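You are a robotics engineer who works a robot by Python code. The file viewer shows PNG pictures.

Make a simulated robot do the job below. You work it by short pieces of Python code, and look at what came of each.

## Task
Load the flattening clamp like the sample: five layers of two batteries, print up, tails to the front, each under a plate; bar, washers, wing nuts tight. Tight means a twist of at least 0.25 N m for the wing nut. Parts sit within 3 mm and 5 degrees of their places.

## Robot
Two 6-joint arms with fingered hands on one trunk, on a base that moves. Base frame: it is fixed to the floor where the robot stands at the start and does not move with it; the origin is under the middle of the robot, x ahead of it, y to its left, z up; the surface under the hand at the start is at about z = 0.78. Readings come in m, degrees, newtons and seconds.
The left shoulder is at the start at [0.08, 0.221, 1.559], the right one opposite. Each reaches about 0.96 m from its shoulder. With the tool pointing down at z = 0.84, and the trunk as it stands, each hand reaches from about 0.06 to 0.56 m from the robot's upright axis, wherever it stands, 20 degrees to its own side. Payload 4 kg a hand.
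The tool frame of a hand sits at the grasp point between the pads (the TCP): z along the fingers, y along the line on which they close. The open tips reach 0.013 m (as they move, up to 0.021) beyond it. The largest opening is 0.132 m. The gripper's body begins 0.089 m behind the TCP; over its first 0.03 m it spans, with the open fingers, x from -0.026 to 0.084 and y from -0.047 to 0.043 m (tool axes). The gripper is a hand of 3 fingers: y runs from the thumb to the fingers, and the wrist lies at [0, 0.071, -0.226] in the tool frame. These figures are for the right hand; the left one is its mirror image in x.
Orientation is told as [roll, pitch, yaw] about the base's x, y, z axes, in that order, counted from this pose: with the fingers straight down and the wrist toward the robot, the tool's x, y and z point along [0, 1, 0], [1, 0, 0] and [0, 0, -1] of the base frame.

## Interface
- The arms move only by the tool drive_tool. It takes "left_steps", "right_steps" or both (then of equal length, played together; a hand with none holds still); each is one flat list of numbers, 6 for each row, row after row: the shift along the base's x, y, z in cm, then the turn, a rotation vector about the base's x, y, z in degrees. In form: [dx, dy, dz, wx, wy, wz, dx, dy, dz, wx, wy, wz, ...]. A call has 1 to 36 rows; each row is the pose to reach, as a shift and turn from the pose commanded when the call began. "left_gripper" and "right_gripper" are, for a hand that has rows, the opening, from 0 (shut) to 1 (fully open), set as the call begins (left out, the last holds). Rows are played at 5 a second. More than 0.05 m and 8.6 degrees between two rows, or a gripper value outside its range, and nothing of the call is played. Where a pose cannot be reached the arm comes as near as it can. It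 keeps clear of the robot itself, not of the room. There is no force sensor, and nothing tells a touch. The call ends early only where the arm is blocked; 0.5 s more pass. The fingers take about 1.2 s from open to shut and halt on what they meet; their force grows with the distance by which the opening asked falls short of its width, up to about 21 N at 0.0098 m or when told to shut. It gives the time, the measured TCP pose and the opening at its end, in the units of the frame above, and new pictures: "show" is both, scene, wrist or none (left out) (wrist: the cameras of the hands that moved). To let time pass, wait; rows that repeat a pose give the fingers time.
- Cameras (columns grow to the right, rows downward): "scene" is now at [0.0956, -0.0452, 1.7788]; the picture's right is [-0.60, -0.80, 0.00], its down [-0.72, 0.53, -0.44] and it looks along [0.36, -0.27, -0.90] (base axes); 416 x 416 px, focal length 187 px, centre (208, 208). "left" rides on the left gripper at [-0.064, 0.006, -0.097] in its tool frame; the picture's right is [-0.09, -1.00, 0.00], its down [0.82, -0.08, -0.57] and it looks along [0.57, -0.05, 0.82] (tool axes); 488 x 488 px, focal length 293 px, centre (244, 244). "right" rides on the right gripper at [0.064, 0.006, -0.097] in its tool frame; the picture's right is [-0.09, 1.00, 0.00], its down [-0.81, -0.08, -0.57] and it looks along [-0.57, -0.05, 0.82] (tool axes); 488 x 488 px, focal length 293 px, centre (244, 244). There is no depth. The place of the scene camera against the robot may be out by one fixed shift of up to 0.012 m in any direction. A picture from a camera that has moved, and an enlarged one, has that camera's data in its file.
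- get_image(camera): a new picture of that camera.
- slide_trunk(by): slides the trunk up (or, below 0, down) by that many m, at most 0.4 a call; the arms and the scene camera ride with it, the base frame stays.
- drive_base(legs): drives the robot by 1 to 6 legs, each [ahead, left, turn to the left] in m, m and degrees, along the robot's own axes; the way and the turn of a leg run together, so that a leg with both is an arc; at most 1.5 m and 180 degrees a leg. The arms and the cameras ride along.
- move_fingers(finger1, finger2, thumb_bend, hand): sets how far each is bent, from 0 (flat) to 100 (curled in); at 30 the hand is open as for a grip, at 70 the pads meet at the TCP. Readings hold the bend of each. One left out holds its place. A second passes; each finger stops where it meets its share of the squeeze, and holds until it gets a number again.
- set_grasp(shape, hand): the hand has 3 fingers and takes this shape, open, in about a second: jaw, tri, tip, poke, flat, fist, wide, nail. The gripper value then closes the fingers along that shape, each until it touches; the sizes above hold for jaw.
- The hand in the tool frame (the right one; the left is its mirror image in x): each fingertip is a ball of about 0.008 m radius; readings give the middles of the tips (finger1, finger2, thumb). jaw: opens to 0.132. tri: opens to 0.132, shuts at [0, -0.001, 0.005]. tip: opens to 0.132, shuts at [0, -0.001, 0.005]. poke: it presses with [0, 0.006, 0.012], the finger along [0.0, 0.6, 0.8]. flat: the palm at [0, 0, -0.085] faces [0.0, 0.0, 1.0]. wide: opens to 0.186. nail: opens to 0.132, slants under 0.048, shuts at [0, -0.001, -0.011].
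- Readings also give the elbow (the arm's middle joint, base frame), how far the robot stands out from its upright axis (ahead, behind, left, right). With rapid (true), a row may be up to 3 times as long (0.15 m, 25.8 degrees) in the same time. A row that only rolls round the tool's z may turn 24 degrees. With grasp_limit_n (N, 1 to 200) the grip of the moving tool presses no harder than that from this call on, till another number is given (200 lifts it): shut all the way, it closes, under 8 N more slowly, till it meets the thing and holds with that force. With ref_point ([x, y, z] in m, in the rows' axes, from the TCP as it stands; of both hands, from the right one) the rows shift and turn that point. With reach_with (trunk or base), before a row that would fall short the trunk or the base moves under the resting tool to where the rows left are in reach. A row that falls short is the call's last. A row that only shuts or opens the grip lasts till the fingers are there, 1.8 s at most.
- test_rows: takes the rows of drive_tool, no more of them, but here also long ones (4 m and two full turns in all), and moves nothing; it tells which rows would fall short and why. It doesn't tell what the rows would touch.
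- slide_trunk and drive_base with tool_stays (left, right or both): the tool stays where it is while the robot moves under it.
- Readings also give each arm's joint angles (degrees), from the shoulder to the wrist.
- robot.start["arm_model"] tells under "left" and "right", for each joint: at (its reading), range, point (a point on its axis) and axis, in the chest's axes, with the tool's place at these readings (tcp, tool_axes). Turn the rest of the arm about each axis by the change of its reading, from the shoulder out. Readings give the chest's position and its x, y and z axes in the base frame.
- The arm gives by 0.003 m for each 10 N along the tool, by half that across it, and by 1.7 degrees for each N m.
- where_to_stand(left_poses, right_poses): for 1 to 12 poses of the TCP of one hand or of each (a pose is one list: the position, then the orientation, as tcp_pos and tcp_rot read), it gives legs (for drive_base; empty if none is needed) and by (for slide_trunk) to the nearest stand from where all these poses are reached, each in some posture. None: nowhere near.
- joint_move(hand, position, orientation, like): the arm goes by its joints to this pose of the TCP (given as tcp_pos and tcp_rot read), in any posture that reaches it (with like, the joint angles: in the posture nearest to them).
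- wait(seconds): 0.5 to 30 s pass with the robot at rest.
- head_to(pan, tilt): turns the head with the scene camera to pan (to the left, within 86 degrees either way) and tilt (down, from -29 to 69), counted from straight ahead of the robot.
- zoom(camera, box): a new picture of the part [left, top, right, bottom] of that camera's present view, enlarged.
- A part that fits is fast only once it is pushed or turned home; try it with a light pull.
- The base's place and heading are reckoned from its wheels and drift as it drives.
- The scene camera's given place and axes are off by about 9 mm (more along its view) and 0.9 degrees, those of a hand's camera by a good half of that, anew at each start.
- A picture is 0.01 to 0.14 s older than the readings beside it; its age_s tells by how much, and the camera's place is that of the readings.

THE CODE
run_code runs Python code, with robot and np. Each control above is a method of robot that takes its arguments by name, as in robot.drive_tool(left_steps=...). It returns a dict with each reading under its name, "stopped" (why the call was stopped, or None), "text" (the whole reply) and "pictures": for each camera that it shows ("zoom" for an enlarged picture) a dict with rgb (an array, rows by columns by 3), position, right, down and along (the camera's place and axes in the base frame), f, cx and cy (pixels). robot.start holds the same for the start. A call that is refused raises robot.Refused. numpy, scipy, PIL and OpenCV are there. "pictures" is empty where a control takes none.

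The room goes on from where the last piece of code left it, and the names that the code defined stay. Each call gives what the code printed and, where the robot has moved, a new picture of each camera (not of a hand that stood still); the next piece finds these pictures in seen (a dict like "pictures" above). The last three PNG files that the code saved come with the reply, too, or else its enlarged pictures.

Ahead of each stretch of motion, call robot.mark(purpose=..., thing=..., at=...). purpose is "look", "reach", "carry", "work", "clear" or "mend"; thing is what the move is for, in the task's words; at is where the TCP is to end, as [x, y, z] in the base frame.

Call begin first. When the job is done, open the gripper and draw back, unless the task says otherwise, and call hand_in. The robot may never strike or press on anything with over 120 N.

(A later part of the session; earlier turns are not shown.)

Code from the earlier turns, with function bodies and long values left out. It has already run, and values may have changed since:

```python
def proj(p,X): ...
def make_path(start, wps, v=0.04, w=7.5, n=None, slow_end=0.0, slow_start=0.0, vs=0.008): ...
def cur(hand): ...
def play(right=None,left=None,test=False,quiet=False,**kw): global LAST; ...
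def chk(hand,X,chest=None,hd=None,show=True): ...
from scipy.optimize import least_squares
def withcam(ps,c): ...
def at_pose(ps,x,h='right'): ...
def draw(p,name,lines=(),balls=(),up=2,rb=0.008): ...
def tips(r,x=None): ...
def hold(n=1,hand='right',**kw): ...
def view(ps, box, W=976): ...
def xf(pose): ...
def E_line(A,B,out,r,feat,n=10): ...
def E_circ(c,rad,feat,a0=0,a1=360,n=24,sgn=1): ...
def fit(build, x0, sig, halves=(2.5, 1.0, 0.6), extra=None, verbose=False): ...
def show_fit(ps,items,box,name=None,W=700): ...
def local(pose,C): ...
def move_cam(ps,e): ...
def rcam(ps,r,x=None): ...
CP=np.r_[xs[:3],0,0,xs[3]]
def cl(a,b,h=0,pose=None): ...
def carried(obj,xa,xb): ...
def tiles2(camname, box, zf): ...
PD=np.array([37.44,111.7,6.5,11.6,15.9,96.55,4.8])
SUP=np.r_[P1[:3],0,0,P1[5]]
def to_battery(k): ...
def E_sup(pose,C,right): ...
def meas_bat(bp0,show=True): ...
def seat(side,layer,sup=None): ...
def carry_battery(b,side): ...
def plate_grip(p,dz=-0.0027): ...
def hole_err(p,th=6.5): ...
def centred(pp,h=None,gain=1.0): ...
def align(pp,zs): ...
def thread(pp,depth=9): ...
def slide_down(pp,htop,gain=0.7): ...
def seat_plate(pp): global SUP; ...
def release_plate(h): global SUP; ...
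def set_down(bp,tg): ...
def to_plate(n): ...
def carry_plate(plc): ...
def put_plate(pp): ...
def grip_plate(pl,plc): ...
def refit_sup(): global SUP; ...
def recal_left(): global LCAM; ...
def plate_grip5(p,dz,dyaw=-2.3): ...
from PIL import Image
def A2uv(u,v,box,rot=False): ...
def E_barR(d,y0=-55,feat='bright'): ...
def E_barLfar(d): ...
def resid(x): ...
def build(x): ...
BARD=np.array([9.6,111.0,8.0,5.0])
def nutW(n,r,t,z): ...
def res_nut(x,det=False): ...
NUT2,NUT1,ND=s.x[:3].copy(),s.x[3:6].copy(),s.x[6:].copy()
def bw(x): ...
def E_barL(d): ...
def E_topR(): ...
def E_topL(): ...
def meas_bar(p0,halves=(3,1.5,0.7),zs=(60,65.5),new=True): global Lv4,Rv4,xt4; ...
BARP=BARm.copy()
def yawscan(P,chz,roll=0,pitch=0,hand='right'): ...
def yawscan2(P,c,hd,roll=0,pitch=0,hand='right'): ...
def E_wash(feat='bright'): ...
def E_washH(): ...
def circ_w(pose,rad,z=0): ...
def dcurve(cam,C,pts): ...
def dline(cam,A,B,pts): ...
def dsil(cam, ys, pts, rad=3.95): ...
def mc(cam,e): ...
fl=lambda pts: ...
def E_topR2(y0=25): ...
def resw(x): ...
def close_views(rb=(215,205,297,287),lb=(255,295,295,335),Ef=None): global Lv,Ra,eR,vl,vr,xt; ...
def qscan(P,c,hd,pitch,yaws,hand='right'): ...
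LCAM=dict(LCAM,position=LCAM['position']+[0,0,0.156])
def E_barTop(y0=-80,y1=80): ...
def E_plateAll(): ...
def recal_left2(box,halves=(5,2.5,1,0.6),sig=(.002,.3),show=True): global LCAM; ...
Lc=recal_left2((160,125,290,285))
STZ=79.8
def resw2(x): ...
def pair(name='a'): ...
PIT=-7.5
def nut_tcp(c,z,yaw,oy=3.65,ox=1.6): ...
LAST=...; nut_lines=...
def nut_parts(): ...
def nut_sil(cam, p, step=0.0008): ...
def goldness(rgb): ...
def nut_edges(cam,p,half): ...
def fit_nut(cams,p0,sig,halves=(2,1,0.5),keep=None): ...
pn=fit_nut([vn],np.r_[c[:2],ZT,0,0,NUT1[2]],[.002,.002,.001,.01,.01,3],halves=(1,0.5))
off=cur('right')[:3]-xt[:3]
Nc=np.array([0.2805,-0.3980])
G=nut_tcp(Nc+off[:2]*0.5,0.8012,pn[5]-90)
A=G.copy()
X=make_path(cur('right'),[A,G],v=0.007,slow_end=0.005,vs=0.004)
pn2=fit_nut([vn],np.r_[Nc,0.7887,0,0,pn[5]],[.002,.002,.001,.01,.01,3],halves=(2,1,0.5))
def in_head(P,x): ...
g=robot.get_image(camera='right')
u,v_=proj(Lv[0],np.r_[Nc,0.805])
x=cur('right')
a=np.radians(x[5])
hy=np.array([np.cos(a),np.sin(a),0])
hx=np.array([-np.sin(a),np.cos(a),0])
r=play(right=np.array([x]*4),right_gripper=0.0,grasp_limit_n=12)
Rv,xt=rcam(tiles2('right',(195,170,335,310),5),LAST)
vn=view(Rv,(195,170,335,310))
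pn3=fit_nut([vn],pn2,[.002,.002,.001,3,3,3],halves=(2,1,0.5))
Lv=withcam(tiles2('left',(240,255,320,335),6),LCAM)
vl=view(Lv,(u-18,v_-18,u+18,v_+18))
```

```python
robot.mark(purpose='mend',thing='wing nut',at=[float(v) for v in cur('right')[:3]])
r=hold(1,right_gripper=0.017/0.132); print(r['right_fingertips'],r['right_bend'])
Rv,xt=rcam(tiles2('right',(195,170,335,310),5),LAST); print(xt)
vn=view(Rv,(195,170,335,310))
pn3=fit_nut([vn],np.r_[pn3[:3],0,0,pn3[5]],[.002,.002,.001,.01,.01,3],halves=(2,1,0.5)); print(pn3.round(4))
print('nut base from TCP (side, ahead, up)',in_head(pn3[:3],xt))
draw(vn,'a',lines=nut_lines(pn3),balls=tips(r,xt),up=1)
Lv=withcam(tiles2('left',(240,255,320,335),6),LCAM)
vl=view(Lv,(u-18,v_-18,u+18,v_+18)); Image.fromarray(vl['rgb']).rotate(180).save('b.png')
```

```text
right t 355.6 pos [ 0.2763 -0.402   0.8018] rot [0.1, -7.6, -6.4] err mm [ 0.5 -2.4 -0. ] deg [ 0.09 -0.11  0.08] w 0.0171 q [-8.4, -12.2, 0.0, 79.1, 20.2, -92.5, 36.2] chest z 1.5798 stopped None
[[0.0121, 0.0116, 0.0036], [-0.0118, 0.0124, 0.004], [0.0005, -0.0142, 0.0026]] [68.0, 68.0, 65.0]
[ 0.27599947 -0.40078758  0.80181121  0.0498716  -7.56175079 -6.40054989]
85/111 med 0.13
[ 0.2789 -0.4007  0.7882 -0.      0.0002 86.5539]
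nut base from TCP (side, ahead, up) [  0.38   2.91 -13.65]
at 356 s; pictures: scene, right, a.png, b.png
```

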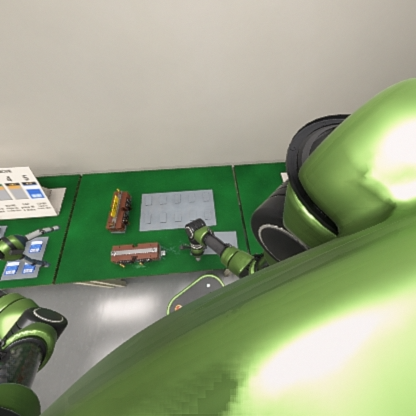

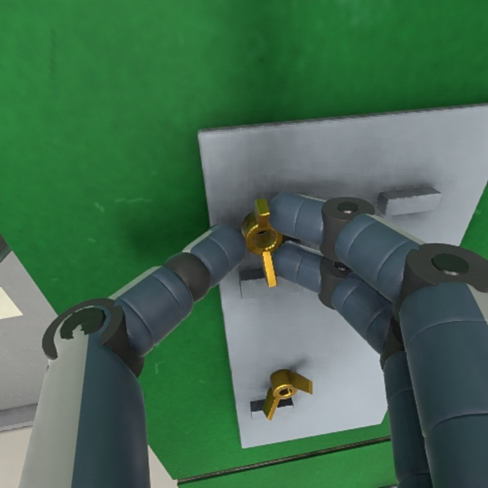

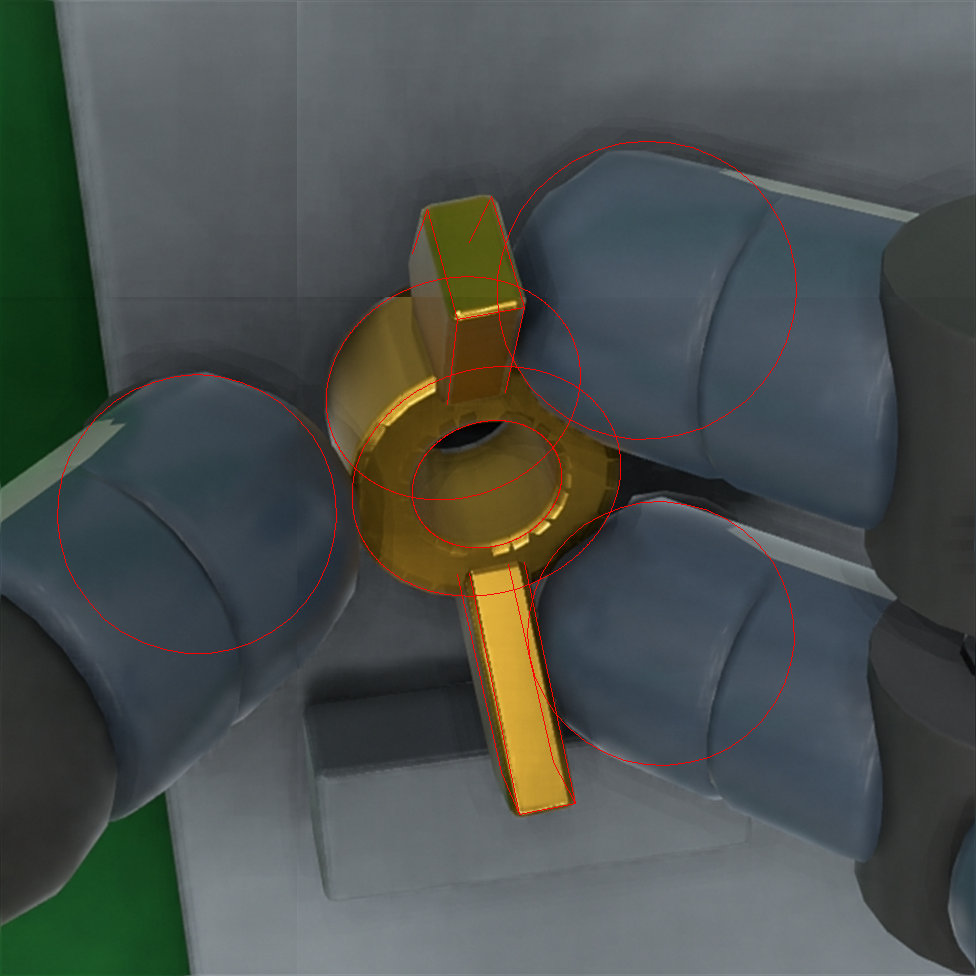

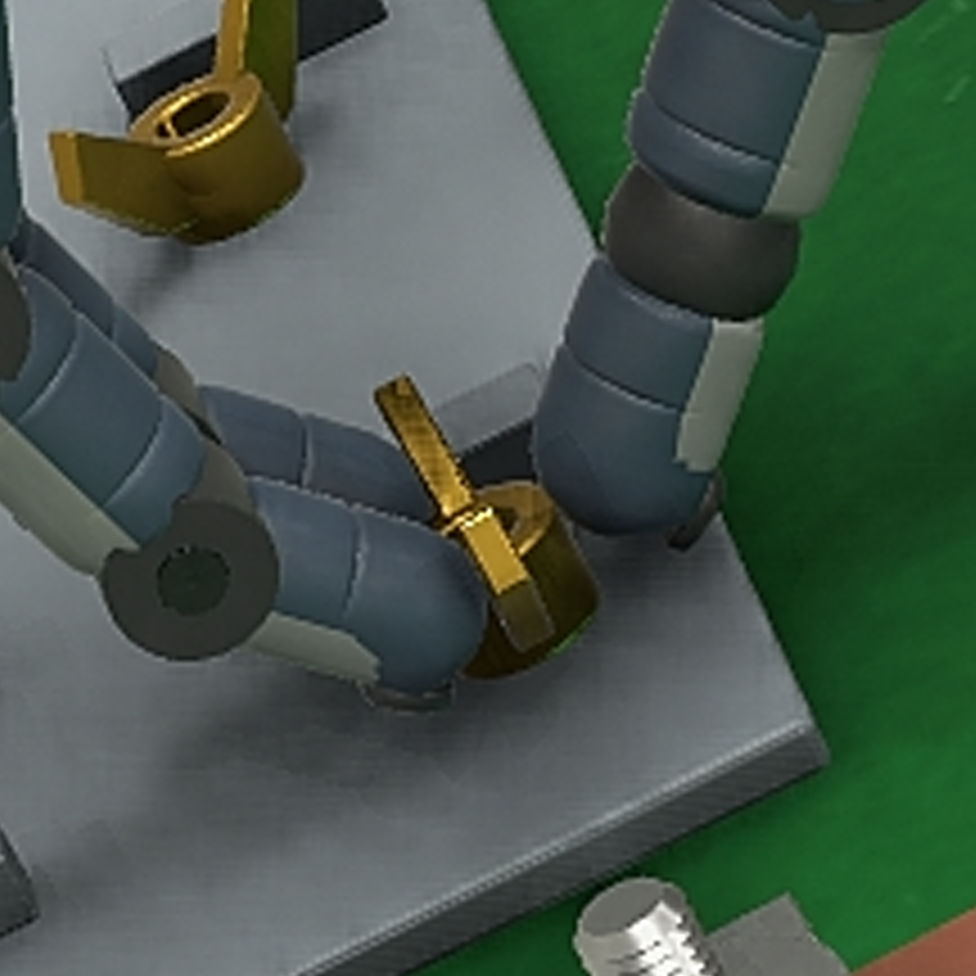

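```python
x=cur('right'); x[:3]+=0.0004*hy+[0,0,-0.0021]
r=play(right=np.array([x])); print(r['right_fingertips'],r['right_bend'])
r=hold(1,right_gripper=0.0,grasp_limit_n=10); print(r['right_fingertips'],r['right_bend'])
Rv,xt=rcam(tiles2('right',(195,170,335,310),5),LAST); vn=view(Rv,(195,170,335,310))
pn3=fit_nut([vn],np.r_[pn3[:3],0,0,pn3[5]],[.002,.002,.001,3,3,3],halves=(2,1,0.5)); print(pn3.round(4),in_head(pn3[:3],xt)); xa=xt.copy()
robot.mark(purpose='carry',thing='wing nut',at=[float(v) for v in cl(0,-96.55,91)])
x=cur('right'); r=play(right=np.array([x+[0,0,dz,0,0,0] for dz in (0.003,0.010,0.017,0.021)])); print(r['right_fingertips'],r['right_bend'])
Rv,xt=rcam(tiles2('right',(195,170,335,310),5),LAST); vn=view(Rv,(195,170,335,310))
pn4=fit_nut([vn],carried(pn3,xa,xt),[.002,.002,.002,4,4,3],halves=(2,1,0.5)); print(pn4.round(4),in_head(pn4[:3],xt))
draw(vn,'a',lines=nut_lines(pn4),up=1)
Lv=withcam(tiles2('left',(240,255,320,335),6),LCAM); u,v_=proj(Lv[0],pn4[:3]+[0,0,0.012])
vl=view(Lv,(u-14,v_-14,u+14,v_+14)); draw(vl,None,lines=nut_lines(pn4),up=1).rotate(180).save('b.png')
```

```text
right t 356.4 pos [ 0.2749 -0.4016  0.8008] rot [0.1, -7.6, -6.4] err mm [-1.3 -2.   1.1] deg [ 0.09 -0.11  0.08] w 0.017 q [-8.3, -12.2, 0.0, 78.8, 20.2, -92.2, 36.0] chest z 1.5798 stopped None
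[[0.0126, 0.0113, 0.003], [-0.0118, 0.0124, 0.004], [0.0004, -0.0129, 0.0018]] [69.0, 68.0, 65.0]
right t 357.3 pos [ 0.275  -0.4017  0.8007] rot [0.1, -7.5, -6.4] err mm [-1.2 -2.1  1. ] deg [ 0.1  -0.01  0.08] w 0.0147 q [-8.2, -12.2, 0.0, 78.7, 20.2, -92.3, 36.0] chest z 1.5798 stopped None
[[0.0116, 0.0119, 0.0044], [-0.012, 0.0128, 0.0043], [0.0004, -0.0129, 0.0018]] [68.0, 68.0, 66.0]
77/98 med 0.11
[ 0.2783 -0.4007  0.7878  0.0759  0.6924 86.1065] [  0.29   2.71 -12.37]
right t 358.6 pos [ 0.2753 -0.4008  0.8219] rot [0.1, -7.6, -6.4] err mm [-0.9 -1.2  1.2] deg [ 0.09 -0.11  0.08] w 0.0109 q [-8.5, -13.8, 0.0, 84.1, 20.4, -95.6, 37.5] chest z 1.5798 stopped None
[[0.0123, 0.0112, 0.0043], [-0.0117, 0.0113, 0.0051], [0.0004, -0.012, 0.0019]] [69.0, 68.0, 67.0]
52/89 med 0.17
[ 0.2792 -0.4008  0.8053  0.0657 -0.4672 85.4569] [ -0.55   3.51 -15.65]
at 359 s; pictures: scene, right, a.png, b.png
```

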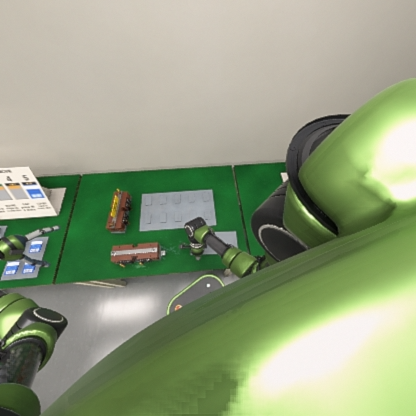

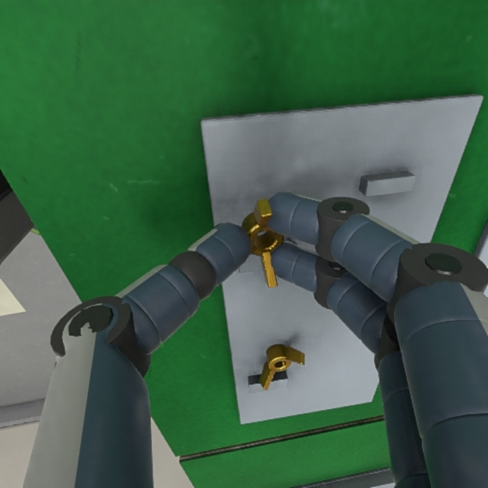

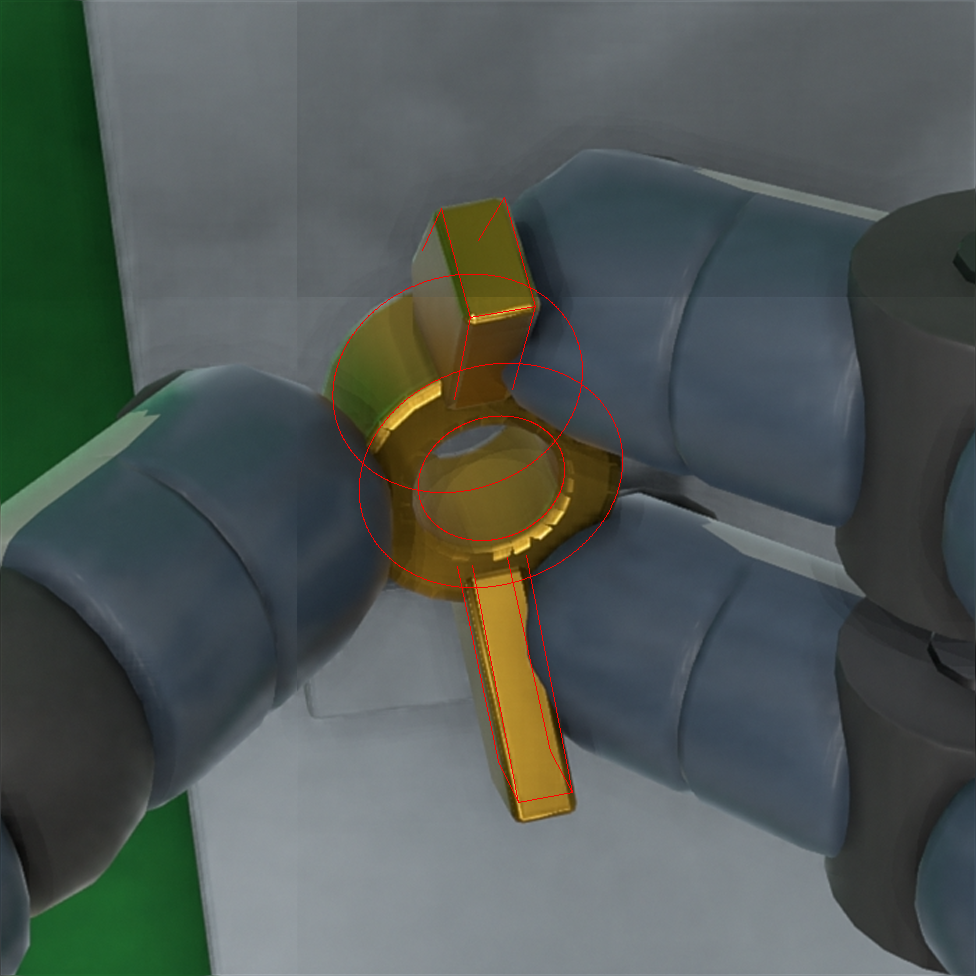

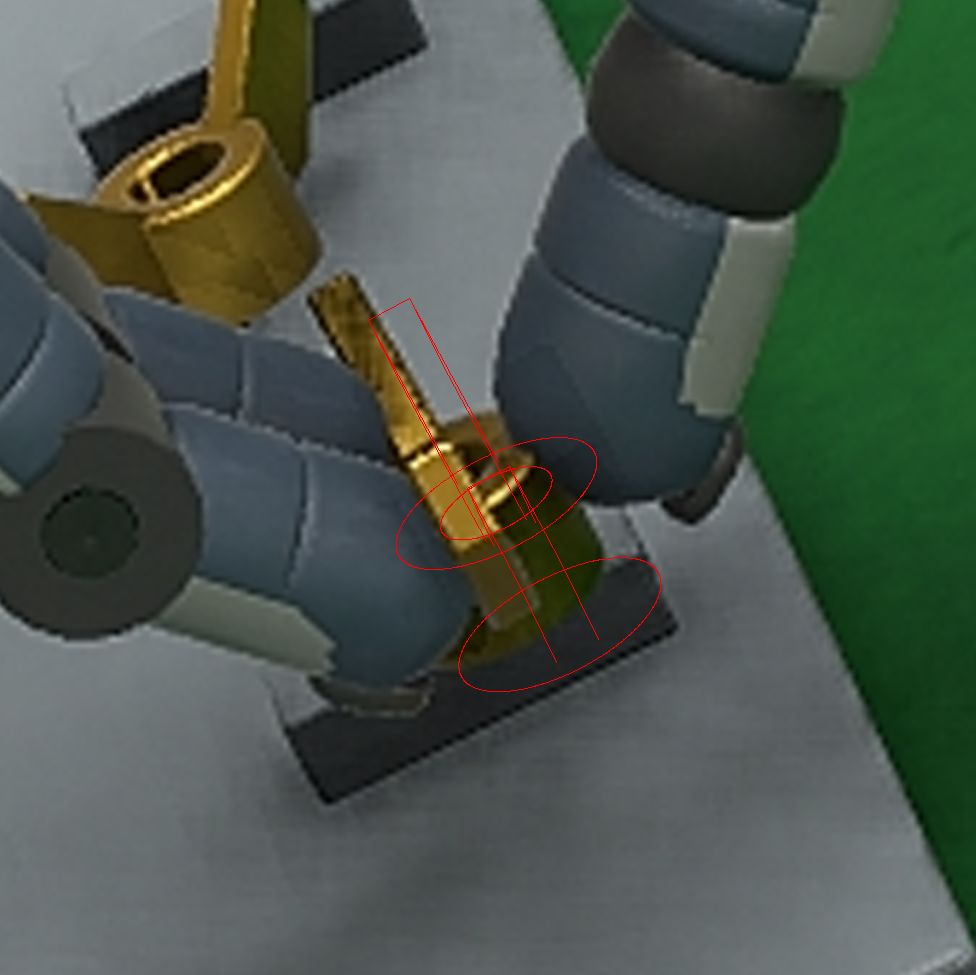

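```python
def nut_manual(cam,p0,pts,circs,sig=(.003,.003,.003,5,5,5)):
    # pts: list of (side of wing +-1, key, side +-1, (u,v)); circs: (radius, z, points)
    K={'in':(ND[4],ND[1]),'top':(ND[5],ND[6]),'out':(ND[7],ND[8]),'low':(ND[10],ND[11])}
    p0=np.array(p0,float); sig=np.array(sig)
    def res(u):
        p=p0+u*sig; R_,t_=xf(p); o=[]
        for sg,k,s_,uv in pts: o+=list(proj(cam,t_+R_@np.array([sg*K[k][0],s_*1.7,K[k][1]])/1000)-uv)
        for rad,z,P in circs: o+=dcurve(cam,circ_w(p,rad,z),P)
        return np.r_[np.array(o)/3,u]
    s=least_squares(res,np.zeros(6),loss='soft_l1'); print(np.round(s.fun,1)); return p0+s.x*sig
# nut +x (yaw 86) points to +y = toward the camera; nut +y points to -x = picture left
pn5=nut_manual(vn,carried(pn3,xa,xt),[(1,'top',1,(470,322)),(1,'top',-1,(538,308)),(1,'out',1,(439,210)),(1,'out',-1,(505,198)),(-1,'top',1,(519,822)),(-1,'top',-1,(576,811)),(-1,'in',1,(469,578)),(-1,'in',-1,(524,569)),(1,'in',1,(449,405))],
  [(ND[0],ND[1],[(625,470),(450,601),(385,425)]),(ND[9],0,[(326,385),(360,322),(405,296)])])
print(pn5.round(4),in_head(pn5[:3],xt))
draw(vn,'a',lines=nut_lines(pn5),up=1); draw(vl,None,lines=nut_lines(pn5),up=1).rotate(180).save('b.png')
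```

```text
[ 0.1 -0.3  0.3  0.2 -0.3 -0.1 -0.3 -0.1 -0.2  0.2 -0.1  0.  -0.1  0.2  0.5 -0.4  0.6  0.9  0.6  0.2 -0.1  0.1  0.6 -0.7 -0.   0.1 -0.1  0.2 -0.1 -0.2]
[ 0.2785 -0.3995  0.8083  1.0964  0.0604 85.2805] [  0.66   2.66 -12.73]
at 359 s; pictures: a.png, b.png
```

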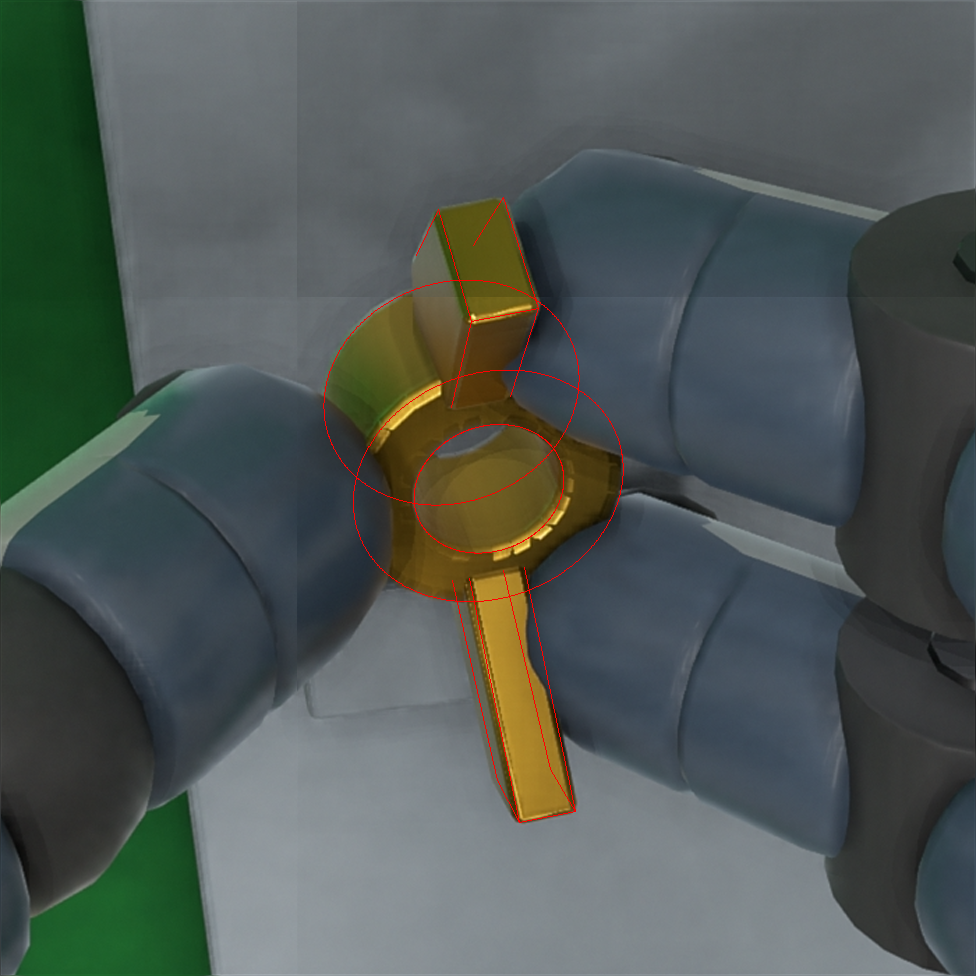

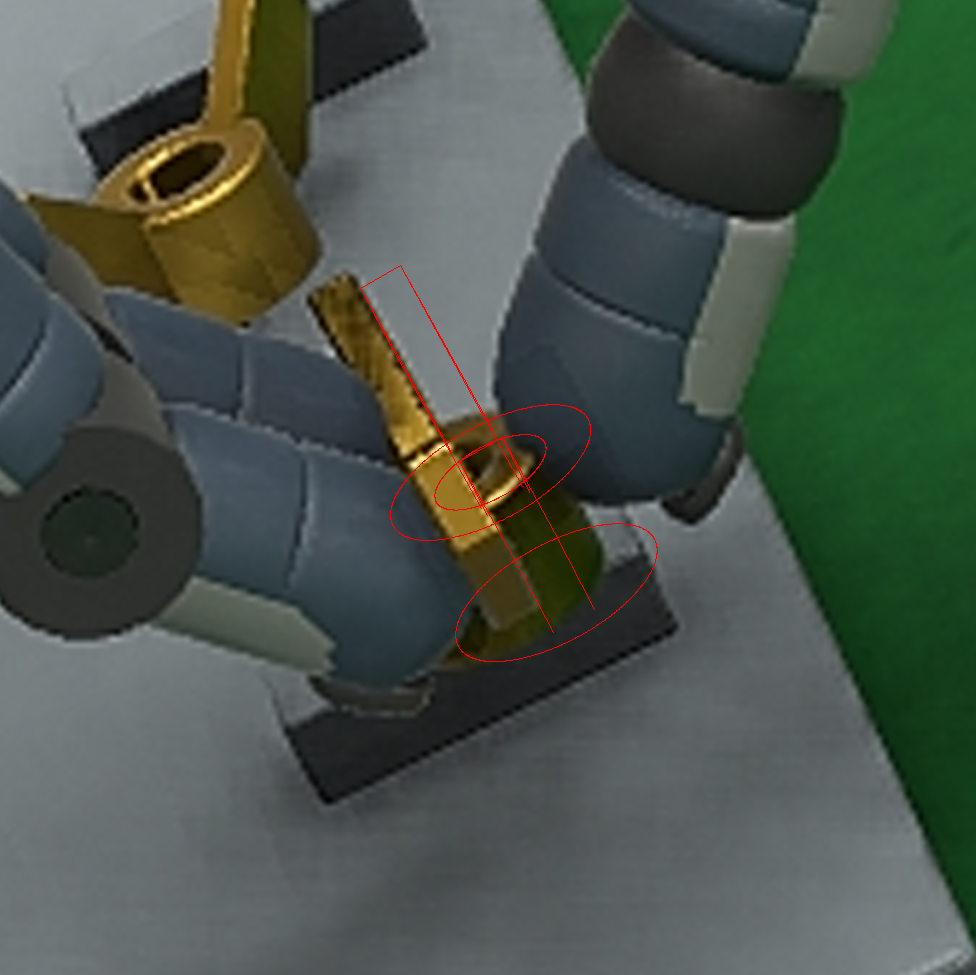

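```python
NH=np.array([0.66,2.66,-12.73])   # nut base from the TCP: side, ahead, up (hand leaning by PIT)
def hvec(yaw):
    a=np.radians(yaw); return np.array([-np.sin(a),np.cos(a),0]),np.array([np.cos(a),np.sin(a),0])
def tcp_for_nut(P,yaw,nh=None,pit=None,roll=0):
    nh=NH if nh is None else nh; hx,hy=hvec(yaw)
    return np.r_[np.array(P)-(hx*nh[0]+hy*nh[1]+[0,0,nh[2]])/1000,roll,PIT if pit is None else pit,yaw]
def e_model(yaw,e0=(0,-1.6,0.2)):
    hx,hy=hvec(yaw); return (np.array(e0)-0.35*hx+1.25*hy)/1000
Y0=226.0
H=tcp_for_nut(cl(0,-96.55,STZ+4.5)-e_model(Y0),Y0)
x=cur('right')
w1=np.r_[0.278,-0.385,0.845,0,-11,32]
w2=np.r_[0.288,-0.31,0.88,0,-12,100]
w3=np.r_[0.301,-0.225,0.904,0,-8.5,175]
w4=H.copy(); w4[2]+=0.005; w4[1]-=0.005; w4[5]-=9
X=make_path(x,[w1,w2,w3,w4,H],v=0.03,w=8.2,slow_end=0.003,vs=0.004); print(len(X)); m=chk('right',X); print(np.c_[X[:,1:3],X[:,5]].round(3).tolist())
r=play(right=X,test=True)
if min(m)>=4 and 'fall short' not in r['text']:
    robot.mark(purpose='carry',thing='wing nut',at=[float(v) for v in H[:3]-[0,0,0.005]])
    r=play(right=X); print(r['right_fingertips'],r['right_bend'])
    u,v_=proj(Lc[0],cl(0,-96.55,86)); LB=(u-20,v_-20,u+20,v_+20)
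    Rv,xt=rcam(tiles2('right',(195,170,335,310),5),LAST); vn=view(Rv,(195,170,335,310))
    Lv=withcam(tiles2('left',LB,6),LCAM); vl=view(Lv,LB)
    NHP=(pn5.copy(),None)
    hx,hy=hvec(xt[5]); pn=np.r_[xt[:3]+(hx*NH[0]+hy*NH[1]+[0,0,NH[2]])/1000,1.0,0,xt[5]+91.7]
    e=e_model(Y0); pw=pn.copy(); pw[:3]+=e
    ss=[circ_w(np.r_[cl(0,-96.55,STZ),0,0,0],2.9),circ_w(np.r_[cl(0,-96.55,68.9),0,0,0],10.66)]
    draw(mc(vn,np.r_[e,0,0,0]),'a',lines=nut_lines(pw)+ss,up=1); draw(vl,None,lines=nut_lines(pw)+ss,up=1).rotate(180).save('b.png')
```

```text
31
right [19, 17, 15, 14, 12, 11, 10, 10, 10, 10, 10, 11, 12, 14, 16, 18, 20, 22, 25, 28, 32, 35, 39, 43, 47, 46, 38, 29, 20, 14, 12] last q [ -37    2    0   81  -11  -52 -160]
[[-0.399, 0.823, -3.813], [-0.398, 0.827, 3.492], [-0.395, 0.833, 11.474], [-0.392, 0.838, 19.473], [-0.387, 0.842, 27.488], [-0.383, 0.847, 35.513], [-0.377, 0.852, 43.541], [-0.369, 0.856, 51.569], [-0.36, 0.861, 59.598], [-0.35, 0.865, 67.627], [-0.34, 0.869, 75.657], [-0.33, 0.873, 83.686], [-0.32, 0.877, 91.716], [-0.31, 0.88, 99.747], [-0.301, 0.883, 107.776], [-0.292, 0.887, 115.803], [-0.283, 0.89, 123.825], [-0.274, 0.893, 131.843], [-0.264, 0.896, 139.859], [-0.255, 0.899, 147.874], [-0.246, 0.901, 155.889], [-0.237, 0.903, 163.906], [-0.228, 0.904, 171.929], [-0.22, 0.904, 179.955], [-0.211, 0.904, 187.981], [-0.202, 0.904, 196.008], [-0.194, 0.903, 204.036], [-0.187, 0.902, 212.065], [-0.181, 0.901, 219.985], [-0.179, 0.898, 224.533], [-0.178, 0.897, 226.0]]
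every row is in reach
right fingertips at the last pose, as now bent (base frame): [[0.31, -0.195, 0.894], [0.293, -0.179, 0.893], [0.318, -0.171, 0.893]]
right t 365.5 pos [ 0.3106 -0.1791  0.8972] rot [0.4, -7.7, -134.0] err mm [ 1.2 -1.   0.5] deg [-0.42 -0.15  0.05] w 0.0115 q [-37.1, 1.5, 0.0, 82.4, -11.2, -53.1, -159.4] chest z 1.5804 stopped None
[[0.0123, 0.0112, 0.0043], [-0.0118, 0.0115, 0.0036], [0.0004, -0.012, 0.0019]] [69.0, 69.0, 67.0]
at 365 s; pictures: scene, right, a.png, b.png
```

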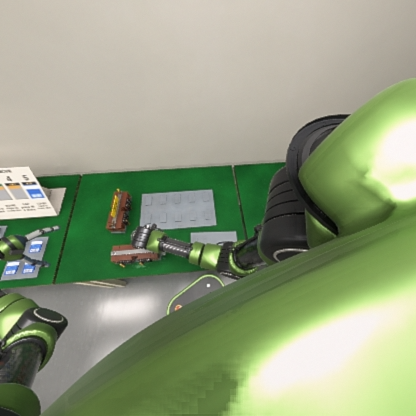

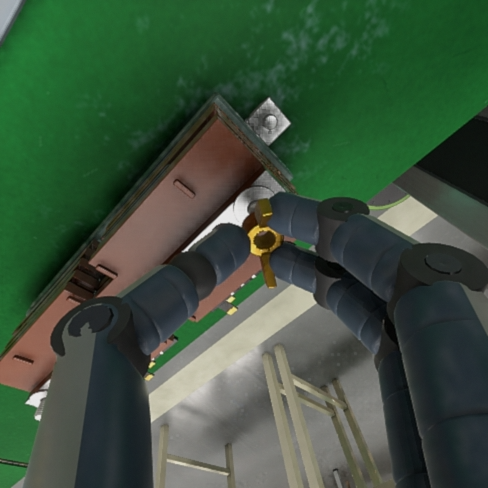

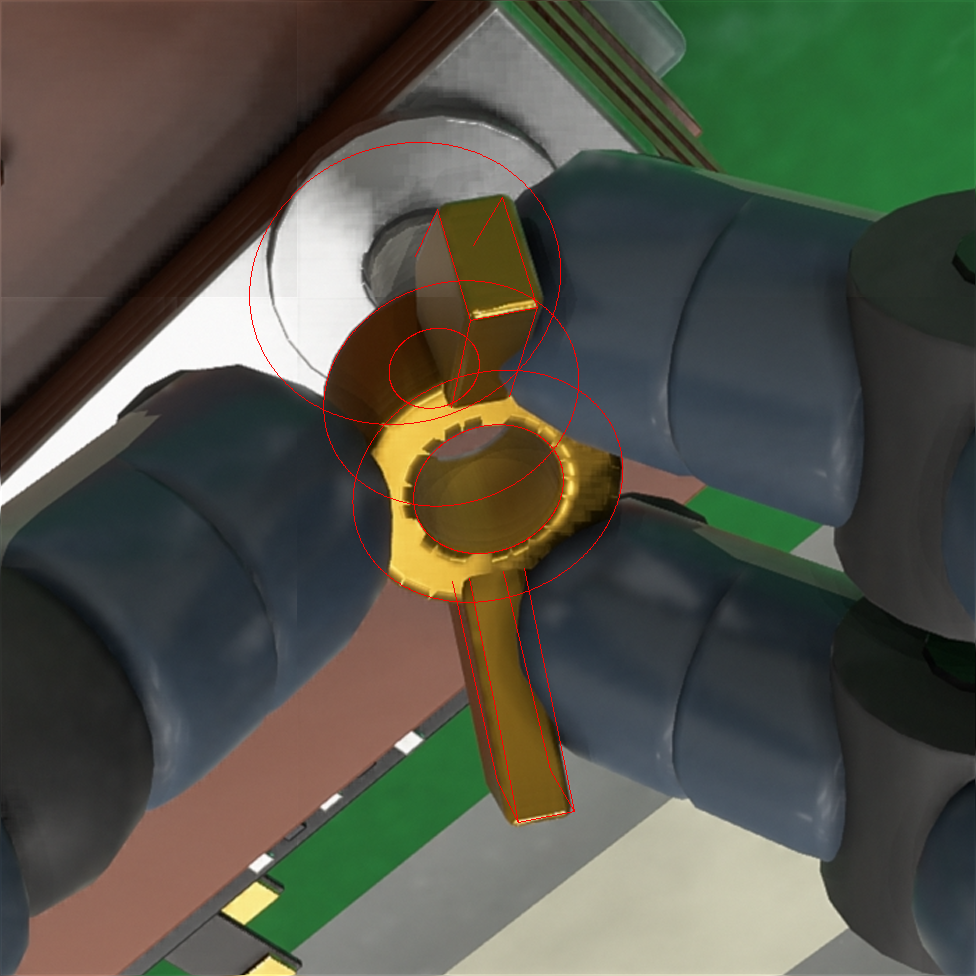

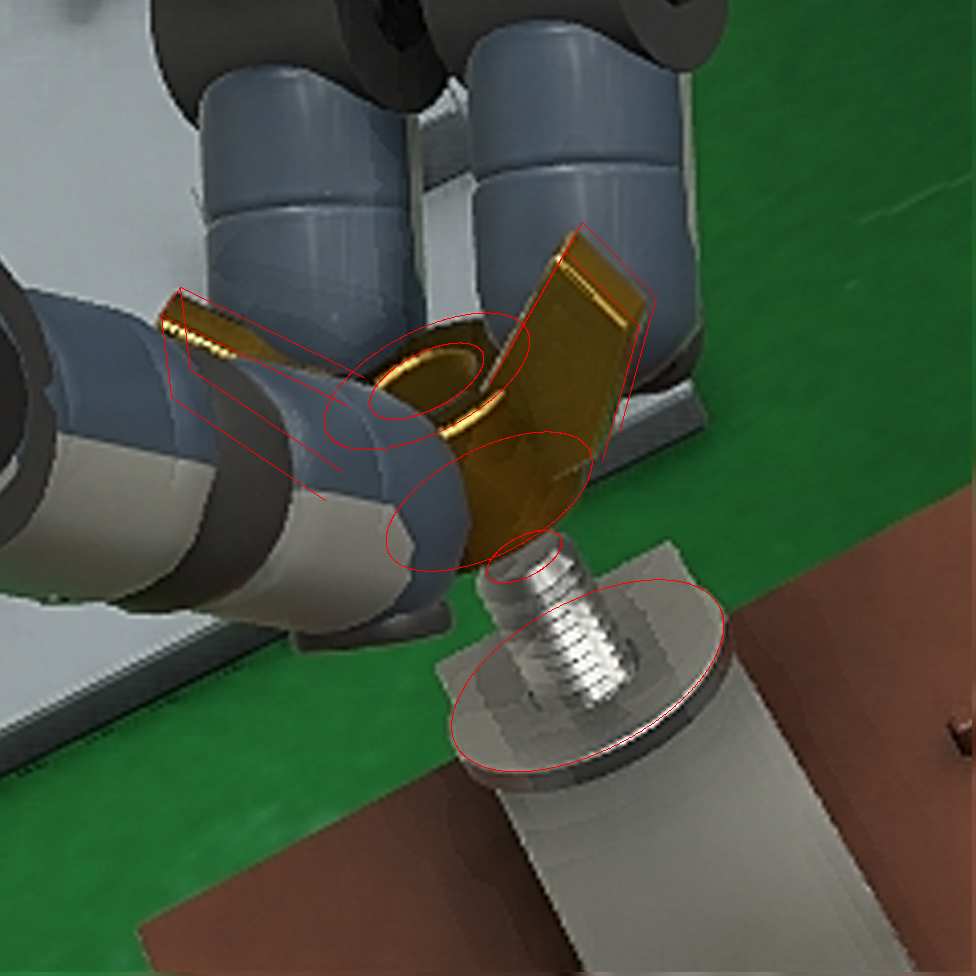

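```python
def occluded_mask(cam,U):
    im=np.asarray(cam['rgb']).astype(np.float32); U=np.clip(np.round(U).astype(int),0,im.shape[0]-1); v=im[U[:,1],U[:,0]]
    return (v[:,2]>v[:,0]+6)&(v[:,2]>=v[:,1]-4)
def E_end(sy,C):
    # top plate and bar near one end, silhouette edges only
    hx,hy,th,nw,nd,hy2,hr=PD; r=0.4; Cl=local(SUP,C)*1000; E=[]
    for sx in (1,-1):
        if sx*Cl[0]<hx+3: E.append(E_line([sx*(hx-r),sy*25,-r],[sx*(hx-r),sy*(hy-2),-r],[sx,0,.3],r,'any',16))
    if sy*Cl[1]<hy+3:
        for sx in (1,-1): E.append(E_line([sx*(hx-2),sy*(hy-r),-r],[sx*16,sy*(hy-r),-r],[0,sy,.3],r,'any',8))
    return E
def E_barEnd(sy):
    hw,hl=BARD[:2]
    return [E_line([s*hw,sy*30,0],[s*hw,sy*85,0],[s,0,0],0,'any',12) for s in (1,-1)]+[E_line([s*hw,sy*104,0],[s*hw,sy*110,0],[s,0,0],0,'any',4) for s in (1,-1)]+[E_line([-hw+1,sy*hl,0],[hw-1,sy*hl,0],[0,sy,0],0,'any',10)]
Ra=move_cam(at_pose(tiles2('right',(60,70,330,340),4),xt),np.zeros(6))
e0_=np.r_[e+[-0.0004,0.002,0],0,0,0]
def bld(e_):
    R_=move_cam(Ra,e_); return [(R_,E_end(-1,R_[0]['position']),SUP),(R_,E_barEnd(-1),BARP)]
eR,q=fit(bld,e0_,[.002]*3+[.1]*3,halves=(1.5,0.8,0.5),verbose=True); print((eR[:3]*1000).round(2),eR[3:].round(2))
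B=bld(eR); show_fit(B[0][0],[b[1:] for b in B]+[([E_circ([0,-96.55,68.9],10.66,'any',n=60),E_circ([0,-96.55,68.9],3.95,'any',n=30)],CP)],(110,80,330,300),'a',W=976)
pw=pn.copy(); pw[:3]+=eR[:3]; print('nut in clamp',(local(CP,pw[:3])*1000-[0,-96.55,0]).round(2))
draw(vl,None,lines=nut_lines(pw)+ss,up=1).rotate(180).save('b.png')
```

```text
7/16 med 0.04 21/42 med 0.05 sd [0.0002 0.0002 0.0004 0.0933 0.0977 0.0748]
[-0.84 -0.07  1.03] [ 0.01  0.   -0.  ]
nut in clamp [ 0.46  1.52 85.52]
at 365 s; pictures: a.png, b.png
```

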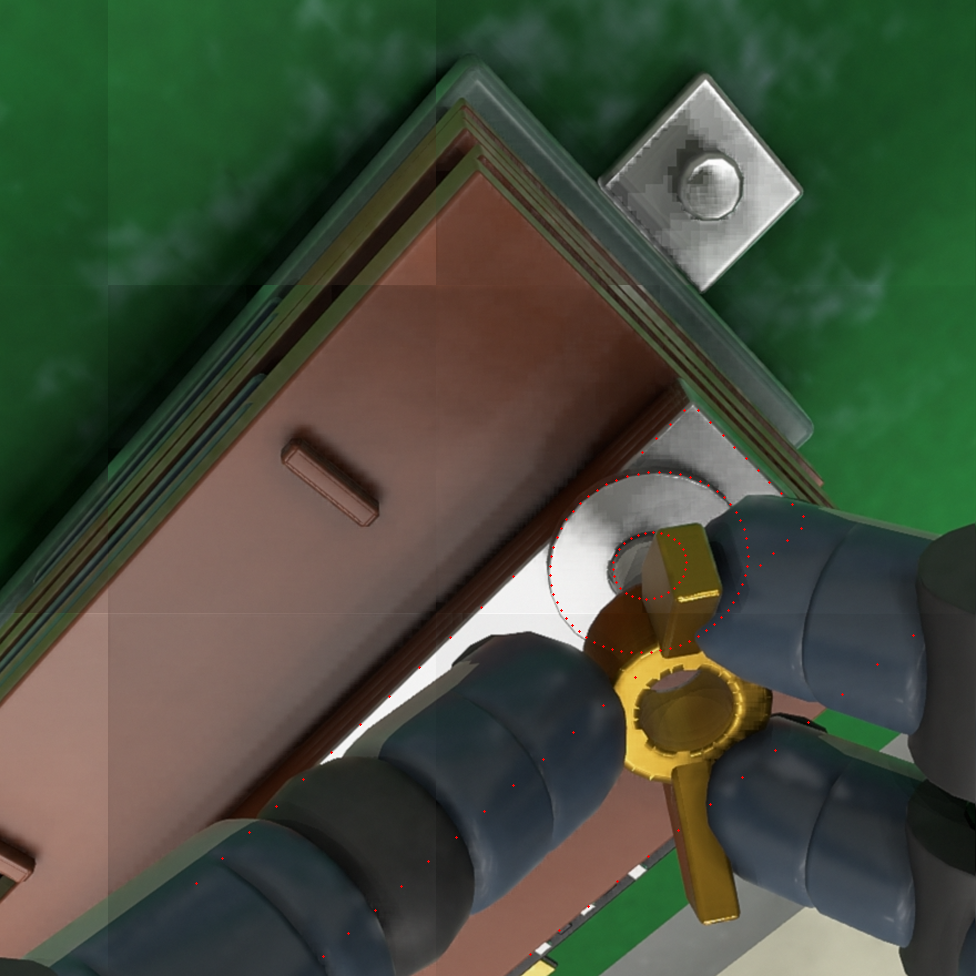

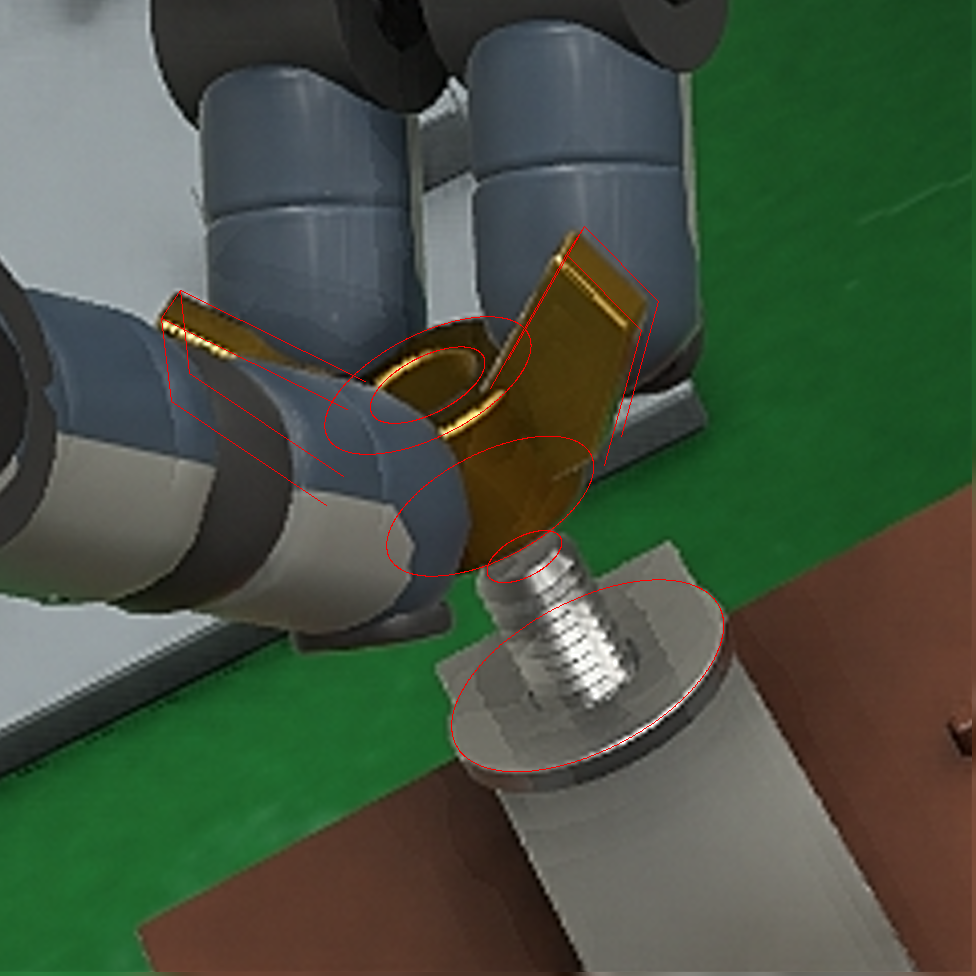

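```python
def E_washSeat(ys,a0,a1): return [E_circ([0,ys,68.9],10.66,'any',a0=a0,a1=a1,n=20)]
def nut_state(ys=-96.55,e_guess=None,show=True,lbox=None,fit_cam=True):
    global Ra,vn,vl,xt,eR,Lv
    sy=1 if ys>0 else -1
    Ra,xt=rcam(tiles2('right',(100,90,400,360),4),LAST); Ra=move_cam(Ra,np.zeros(6)); vn=view(Ra,(195,170,335,310))
    eg=eR if e_guess is None else e_guess
    def bld(e_):
        R_=move_cam(Ra,e_); return [(R_,E_end(sy,R_[0]['position']),SUP),(R_,E_barEnd(sy),BARP),(R_,[E_circ([0,ys,68.9],10.66,'any',n=40)],WSEAT[sy])]
    if fit_cam:
        eR,q=fit(bld,np.r_[eg[:3],0,0,0],[.0015]*3+[.08]*3,halves=(2,1,0.5)); print(q,'camR',(eR[:3]*1000).round(2))
    hx,hy=hvec(xt[5]); pn=np.r_[xt[:3]+(hx*NH[0]+hy*NH[1]+[0,0,NH[2]])/1000,NT[0],NT[1],xt[5]+NT[2]]
    pw=pn.copy(); pw[:3]+=eR[:3]; print('nut in clamp (if not slipped)',(local(CP,pw[:3])*1000-[0,ys,0]).round(2))
    Lv=withcam(tiles2('left',LB if lbox is None else lbox,6),LCAM); vl=view(Lv,LB if lbox is None else lbox)
    ss=[circ_w(np.r_[cl(0,ys,68.9,WSEAT[sy]),0,0,0],10.66)]
    if show: draw(mc(vn,eR),'a',lines=nut_lines(pw)+ss,up=1); draw(vl,None,lines=nut_lines(pw)+ss,up=1).rotate(180).save('b.png')
    return pw
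NT=np.array([1.0,0,91.7]); WSEAT={1:CP.copy(),-1:CP.copy()}
x=cur('right'); x[:3]+=cl(-0.6,-1.5,0)-cl(0,0,0)
X=np.array([x+[0,0,dz,0,0,0] for dz in (-0.0015,-0.004,-0.0058)])
r=play(right=X); print(r['right_fingertips'],r['right_bend'])
pw=nut_state()
```

```text
right t 366.4 pos [ 0.3087 -0.1799  0.8911] rot [0.4, -7.7, -134.0] err mm [ 0.  -0.3  0.2] deg [-0.42 -0.15  0.05] w 0.0115 q [-37.0, 1.6, 0.0, 81.3, -11.3, -52.1, -159.3] chest z 1.5804 stopped None
[[0.0123, 0.0112, 0.0043], [-0.0118, 0.0115, 0.0036], [0.0004, -0.012, 0.0019]] [69.0, 69.0, 67.0]
10/16 med 0.04 13/42 med 0.24 22/40 med 0.19 camR [-0.17 -0.52  1.09]
nut in clamp (if not slipped) [ 0.29  0.02 79.63]
at 366 s; pictures: scene, right, a.png, b.png
```

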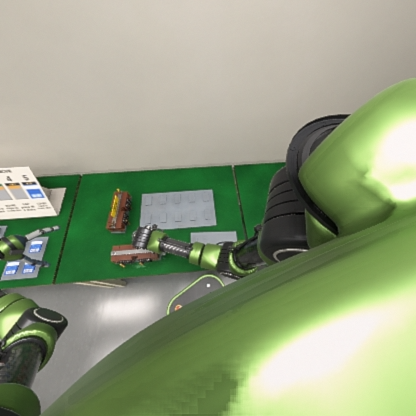

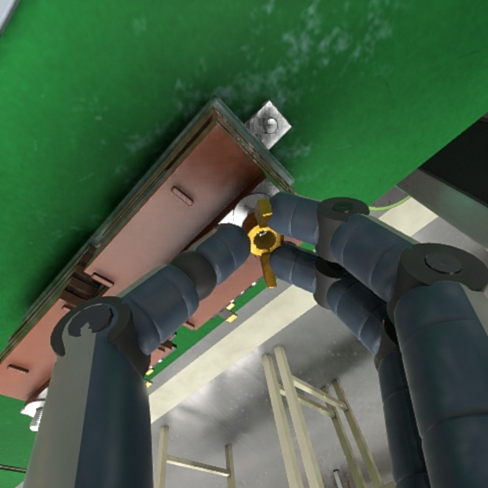

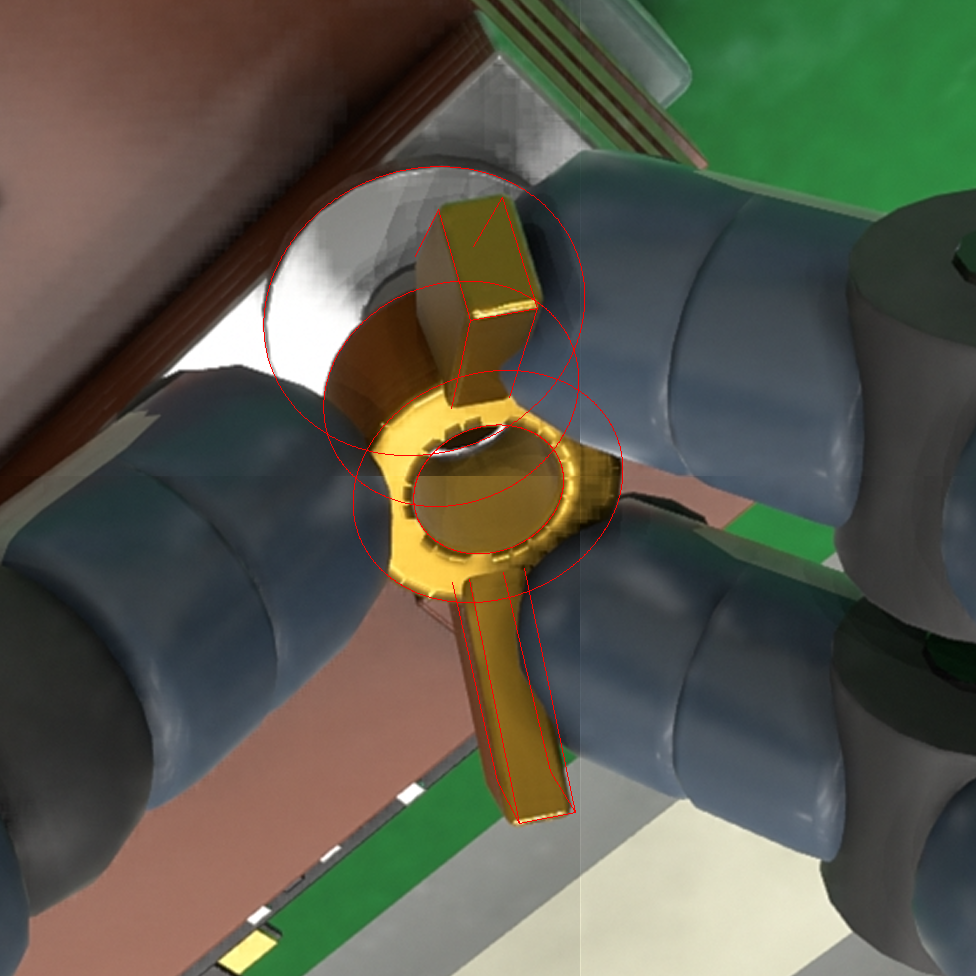

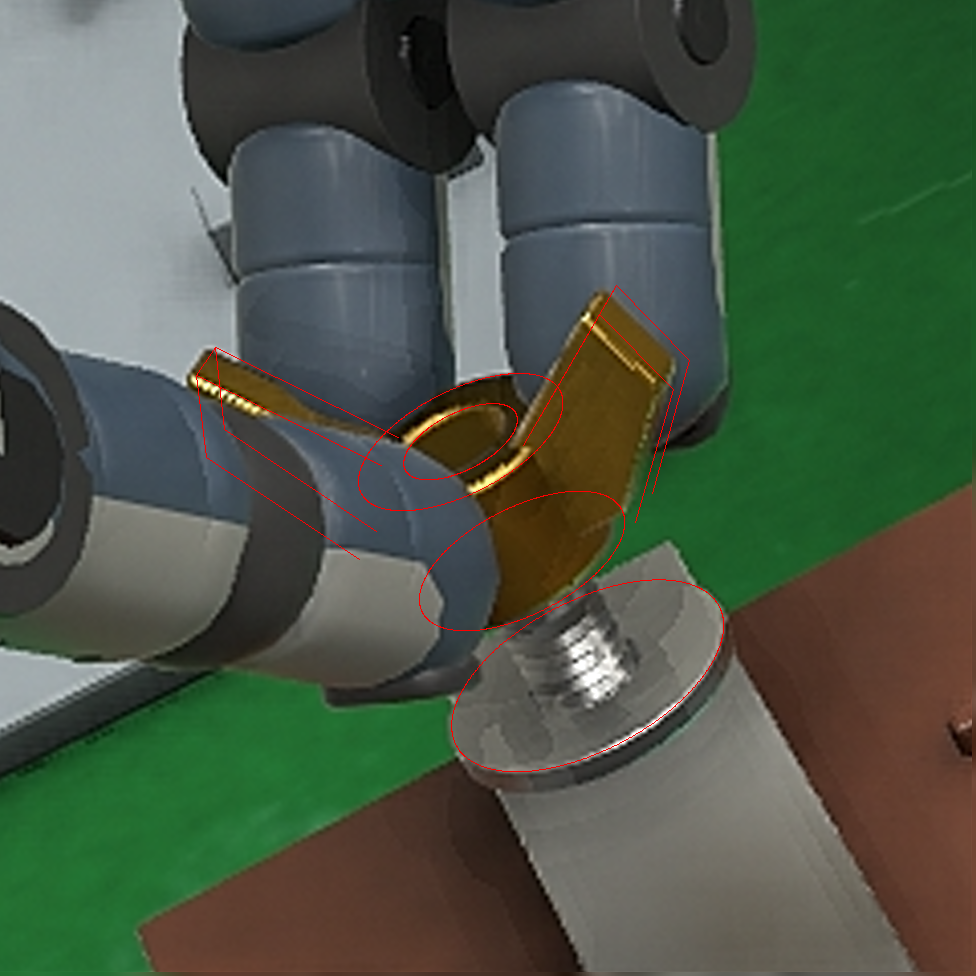

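```python
x=cur('right'); x[:3]+=cl(-0.65,0,0)-cl(0,0,0)
X=np.array([x+[0,0,dz,0,0,0] for dz in (-0.0005,-0.0015,-0.0026)])
r=play(right=X); print(r['right_fingertips'],r['right_bend'])
pw=nut_state()
```

```text
right t 367.5 pos [ 0.3087 -0.1796  0.8887] rot [0.4, -7.7, -134.0] err mm [ 0.7 -0.1  0.4] deg [-0.42 -0.15  0.05] w 0.0115 q [-37.2, 1.6, 0.0, 80.8, -11.5, -51.6, -158.9] chest z 1.5804 stopped None
[[0.0123, 0.0112, 0.0043], [-0.0118, 0.0115, 0.0036], [0.0004, -0.012, 0.0019]] [69.0, 69.0, 67.0]
9/16 med 0.04 12/42 med 0.23 22/40 med 0.15 camR [-0.67 -0.13  0.86]
nut in clamp (if not slipped) [-0.88  0.25 76.85]
at 367 s; pictures: scene, a.png, b.png
```

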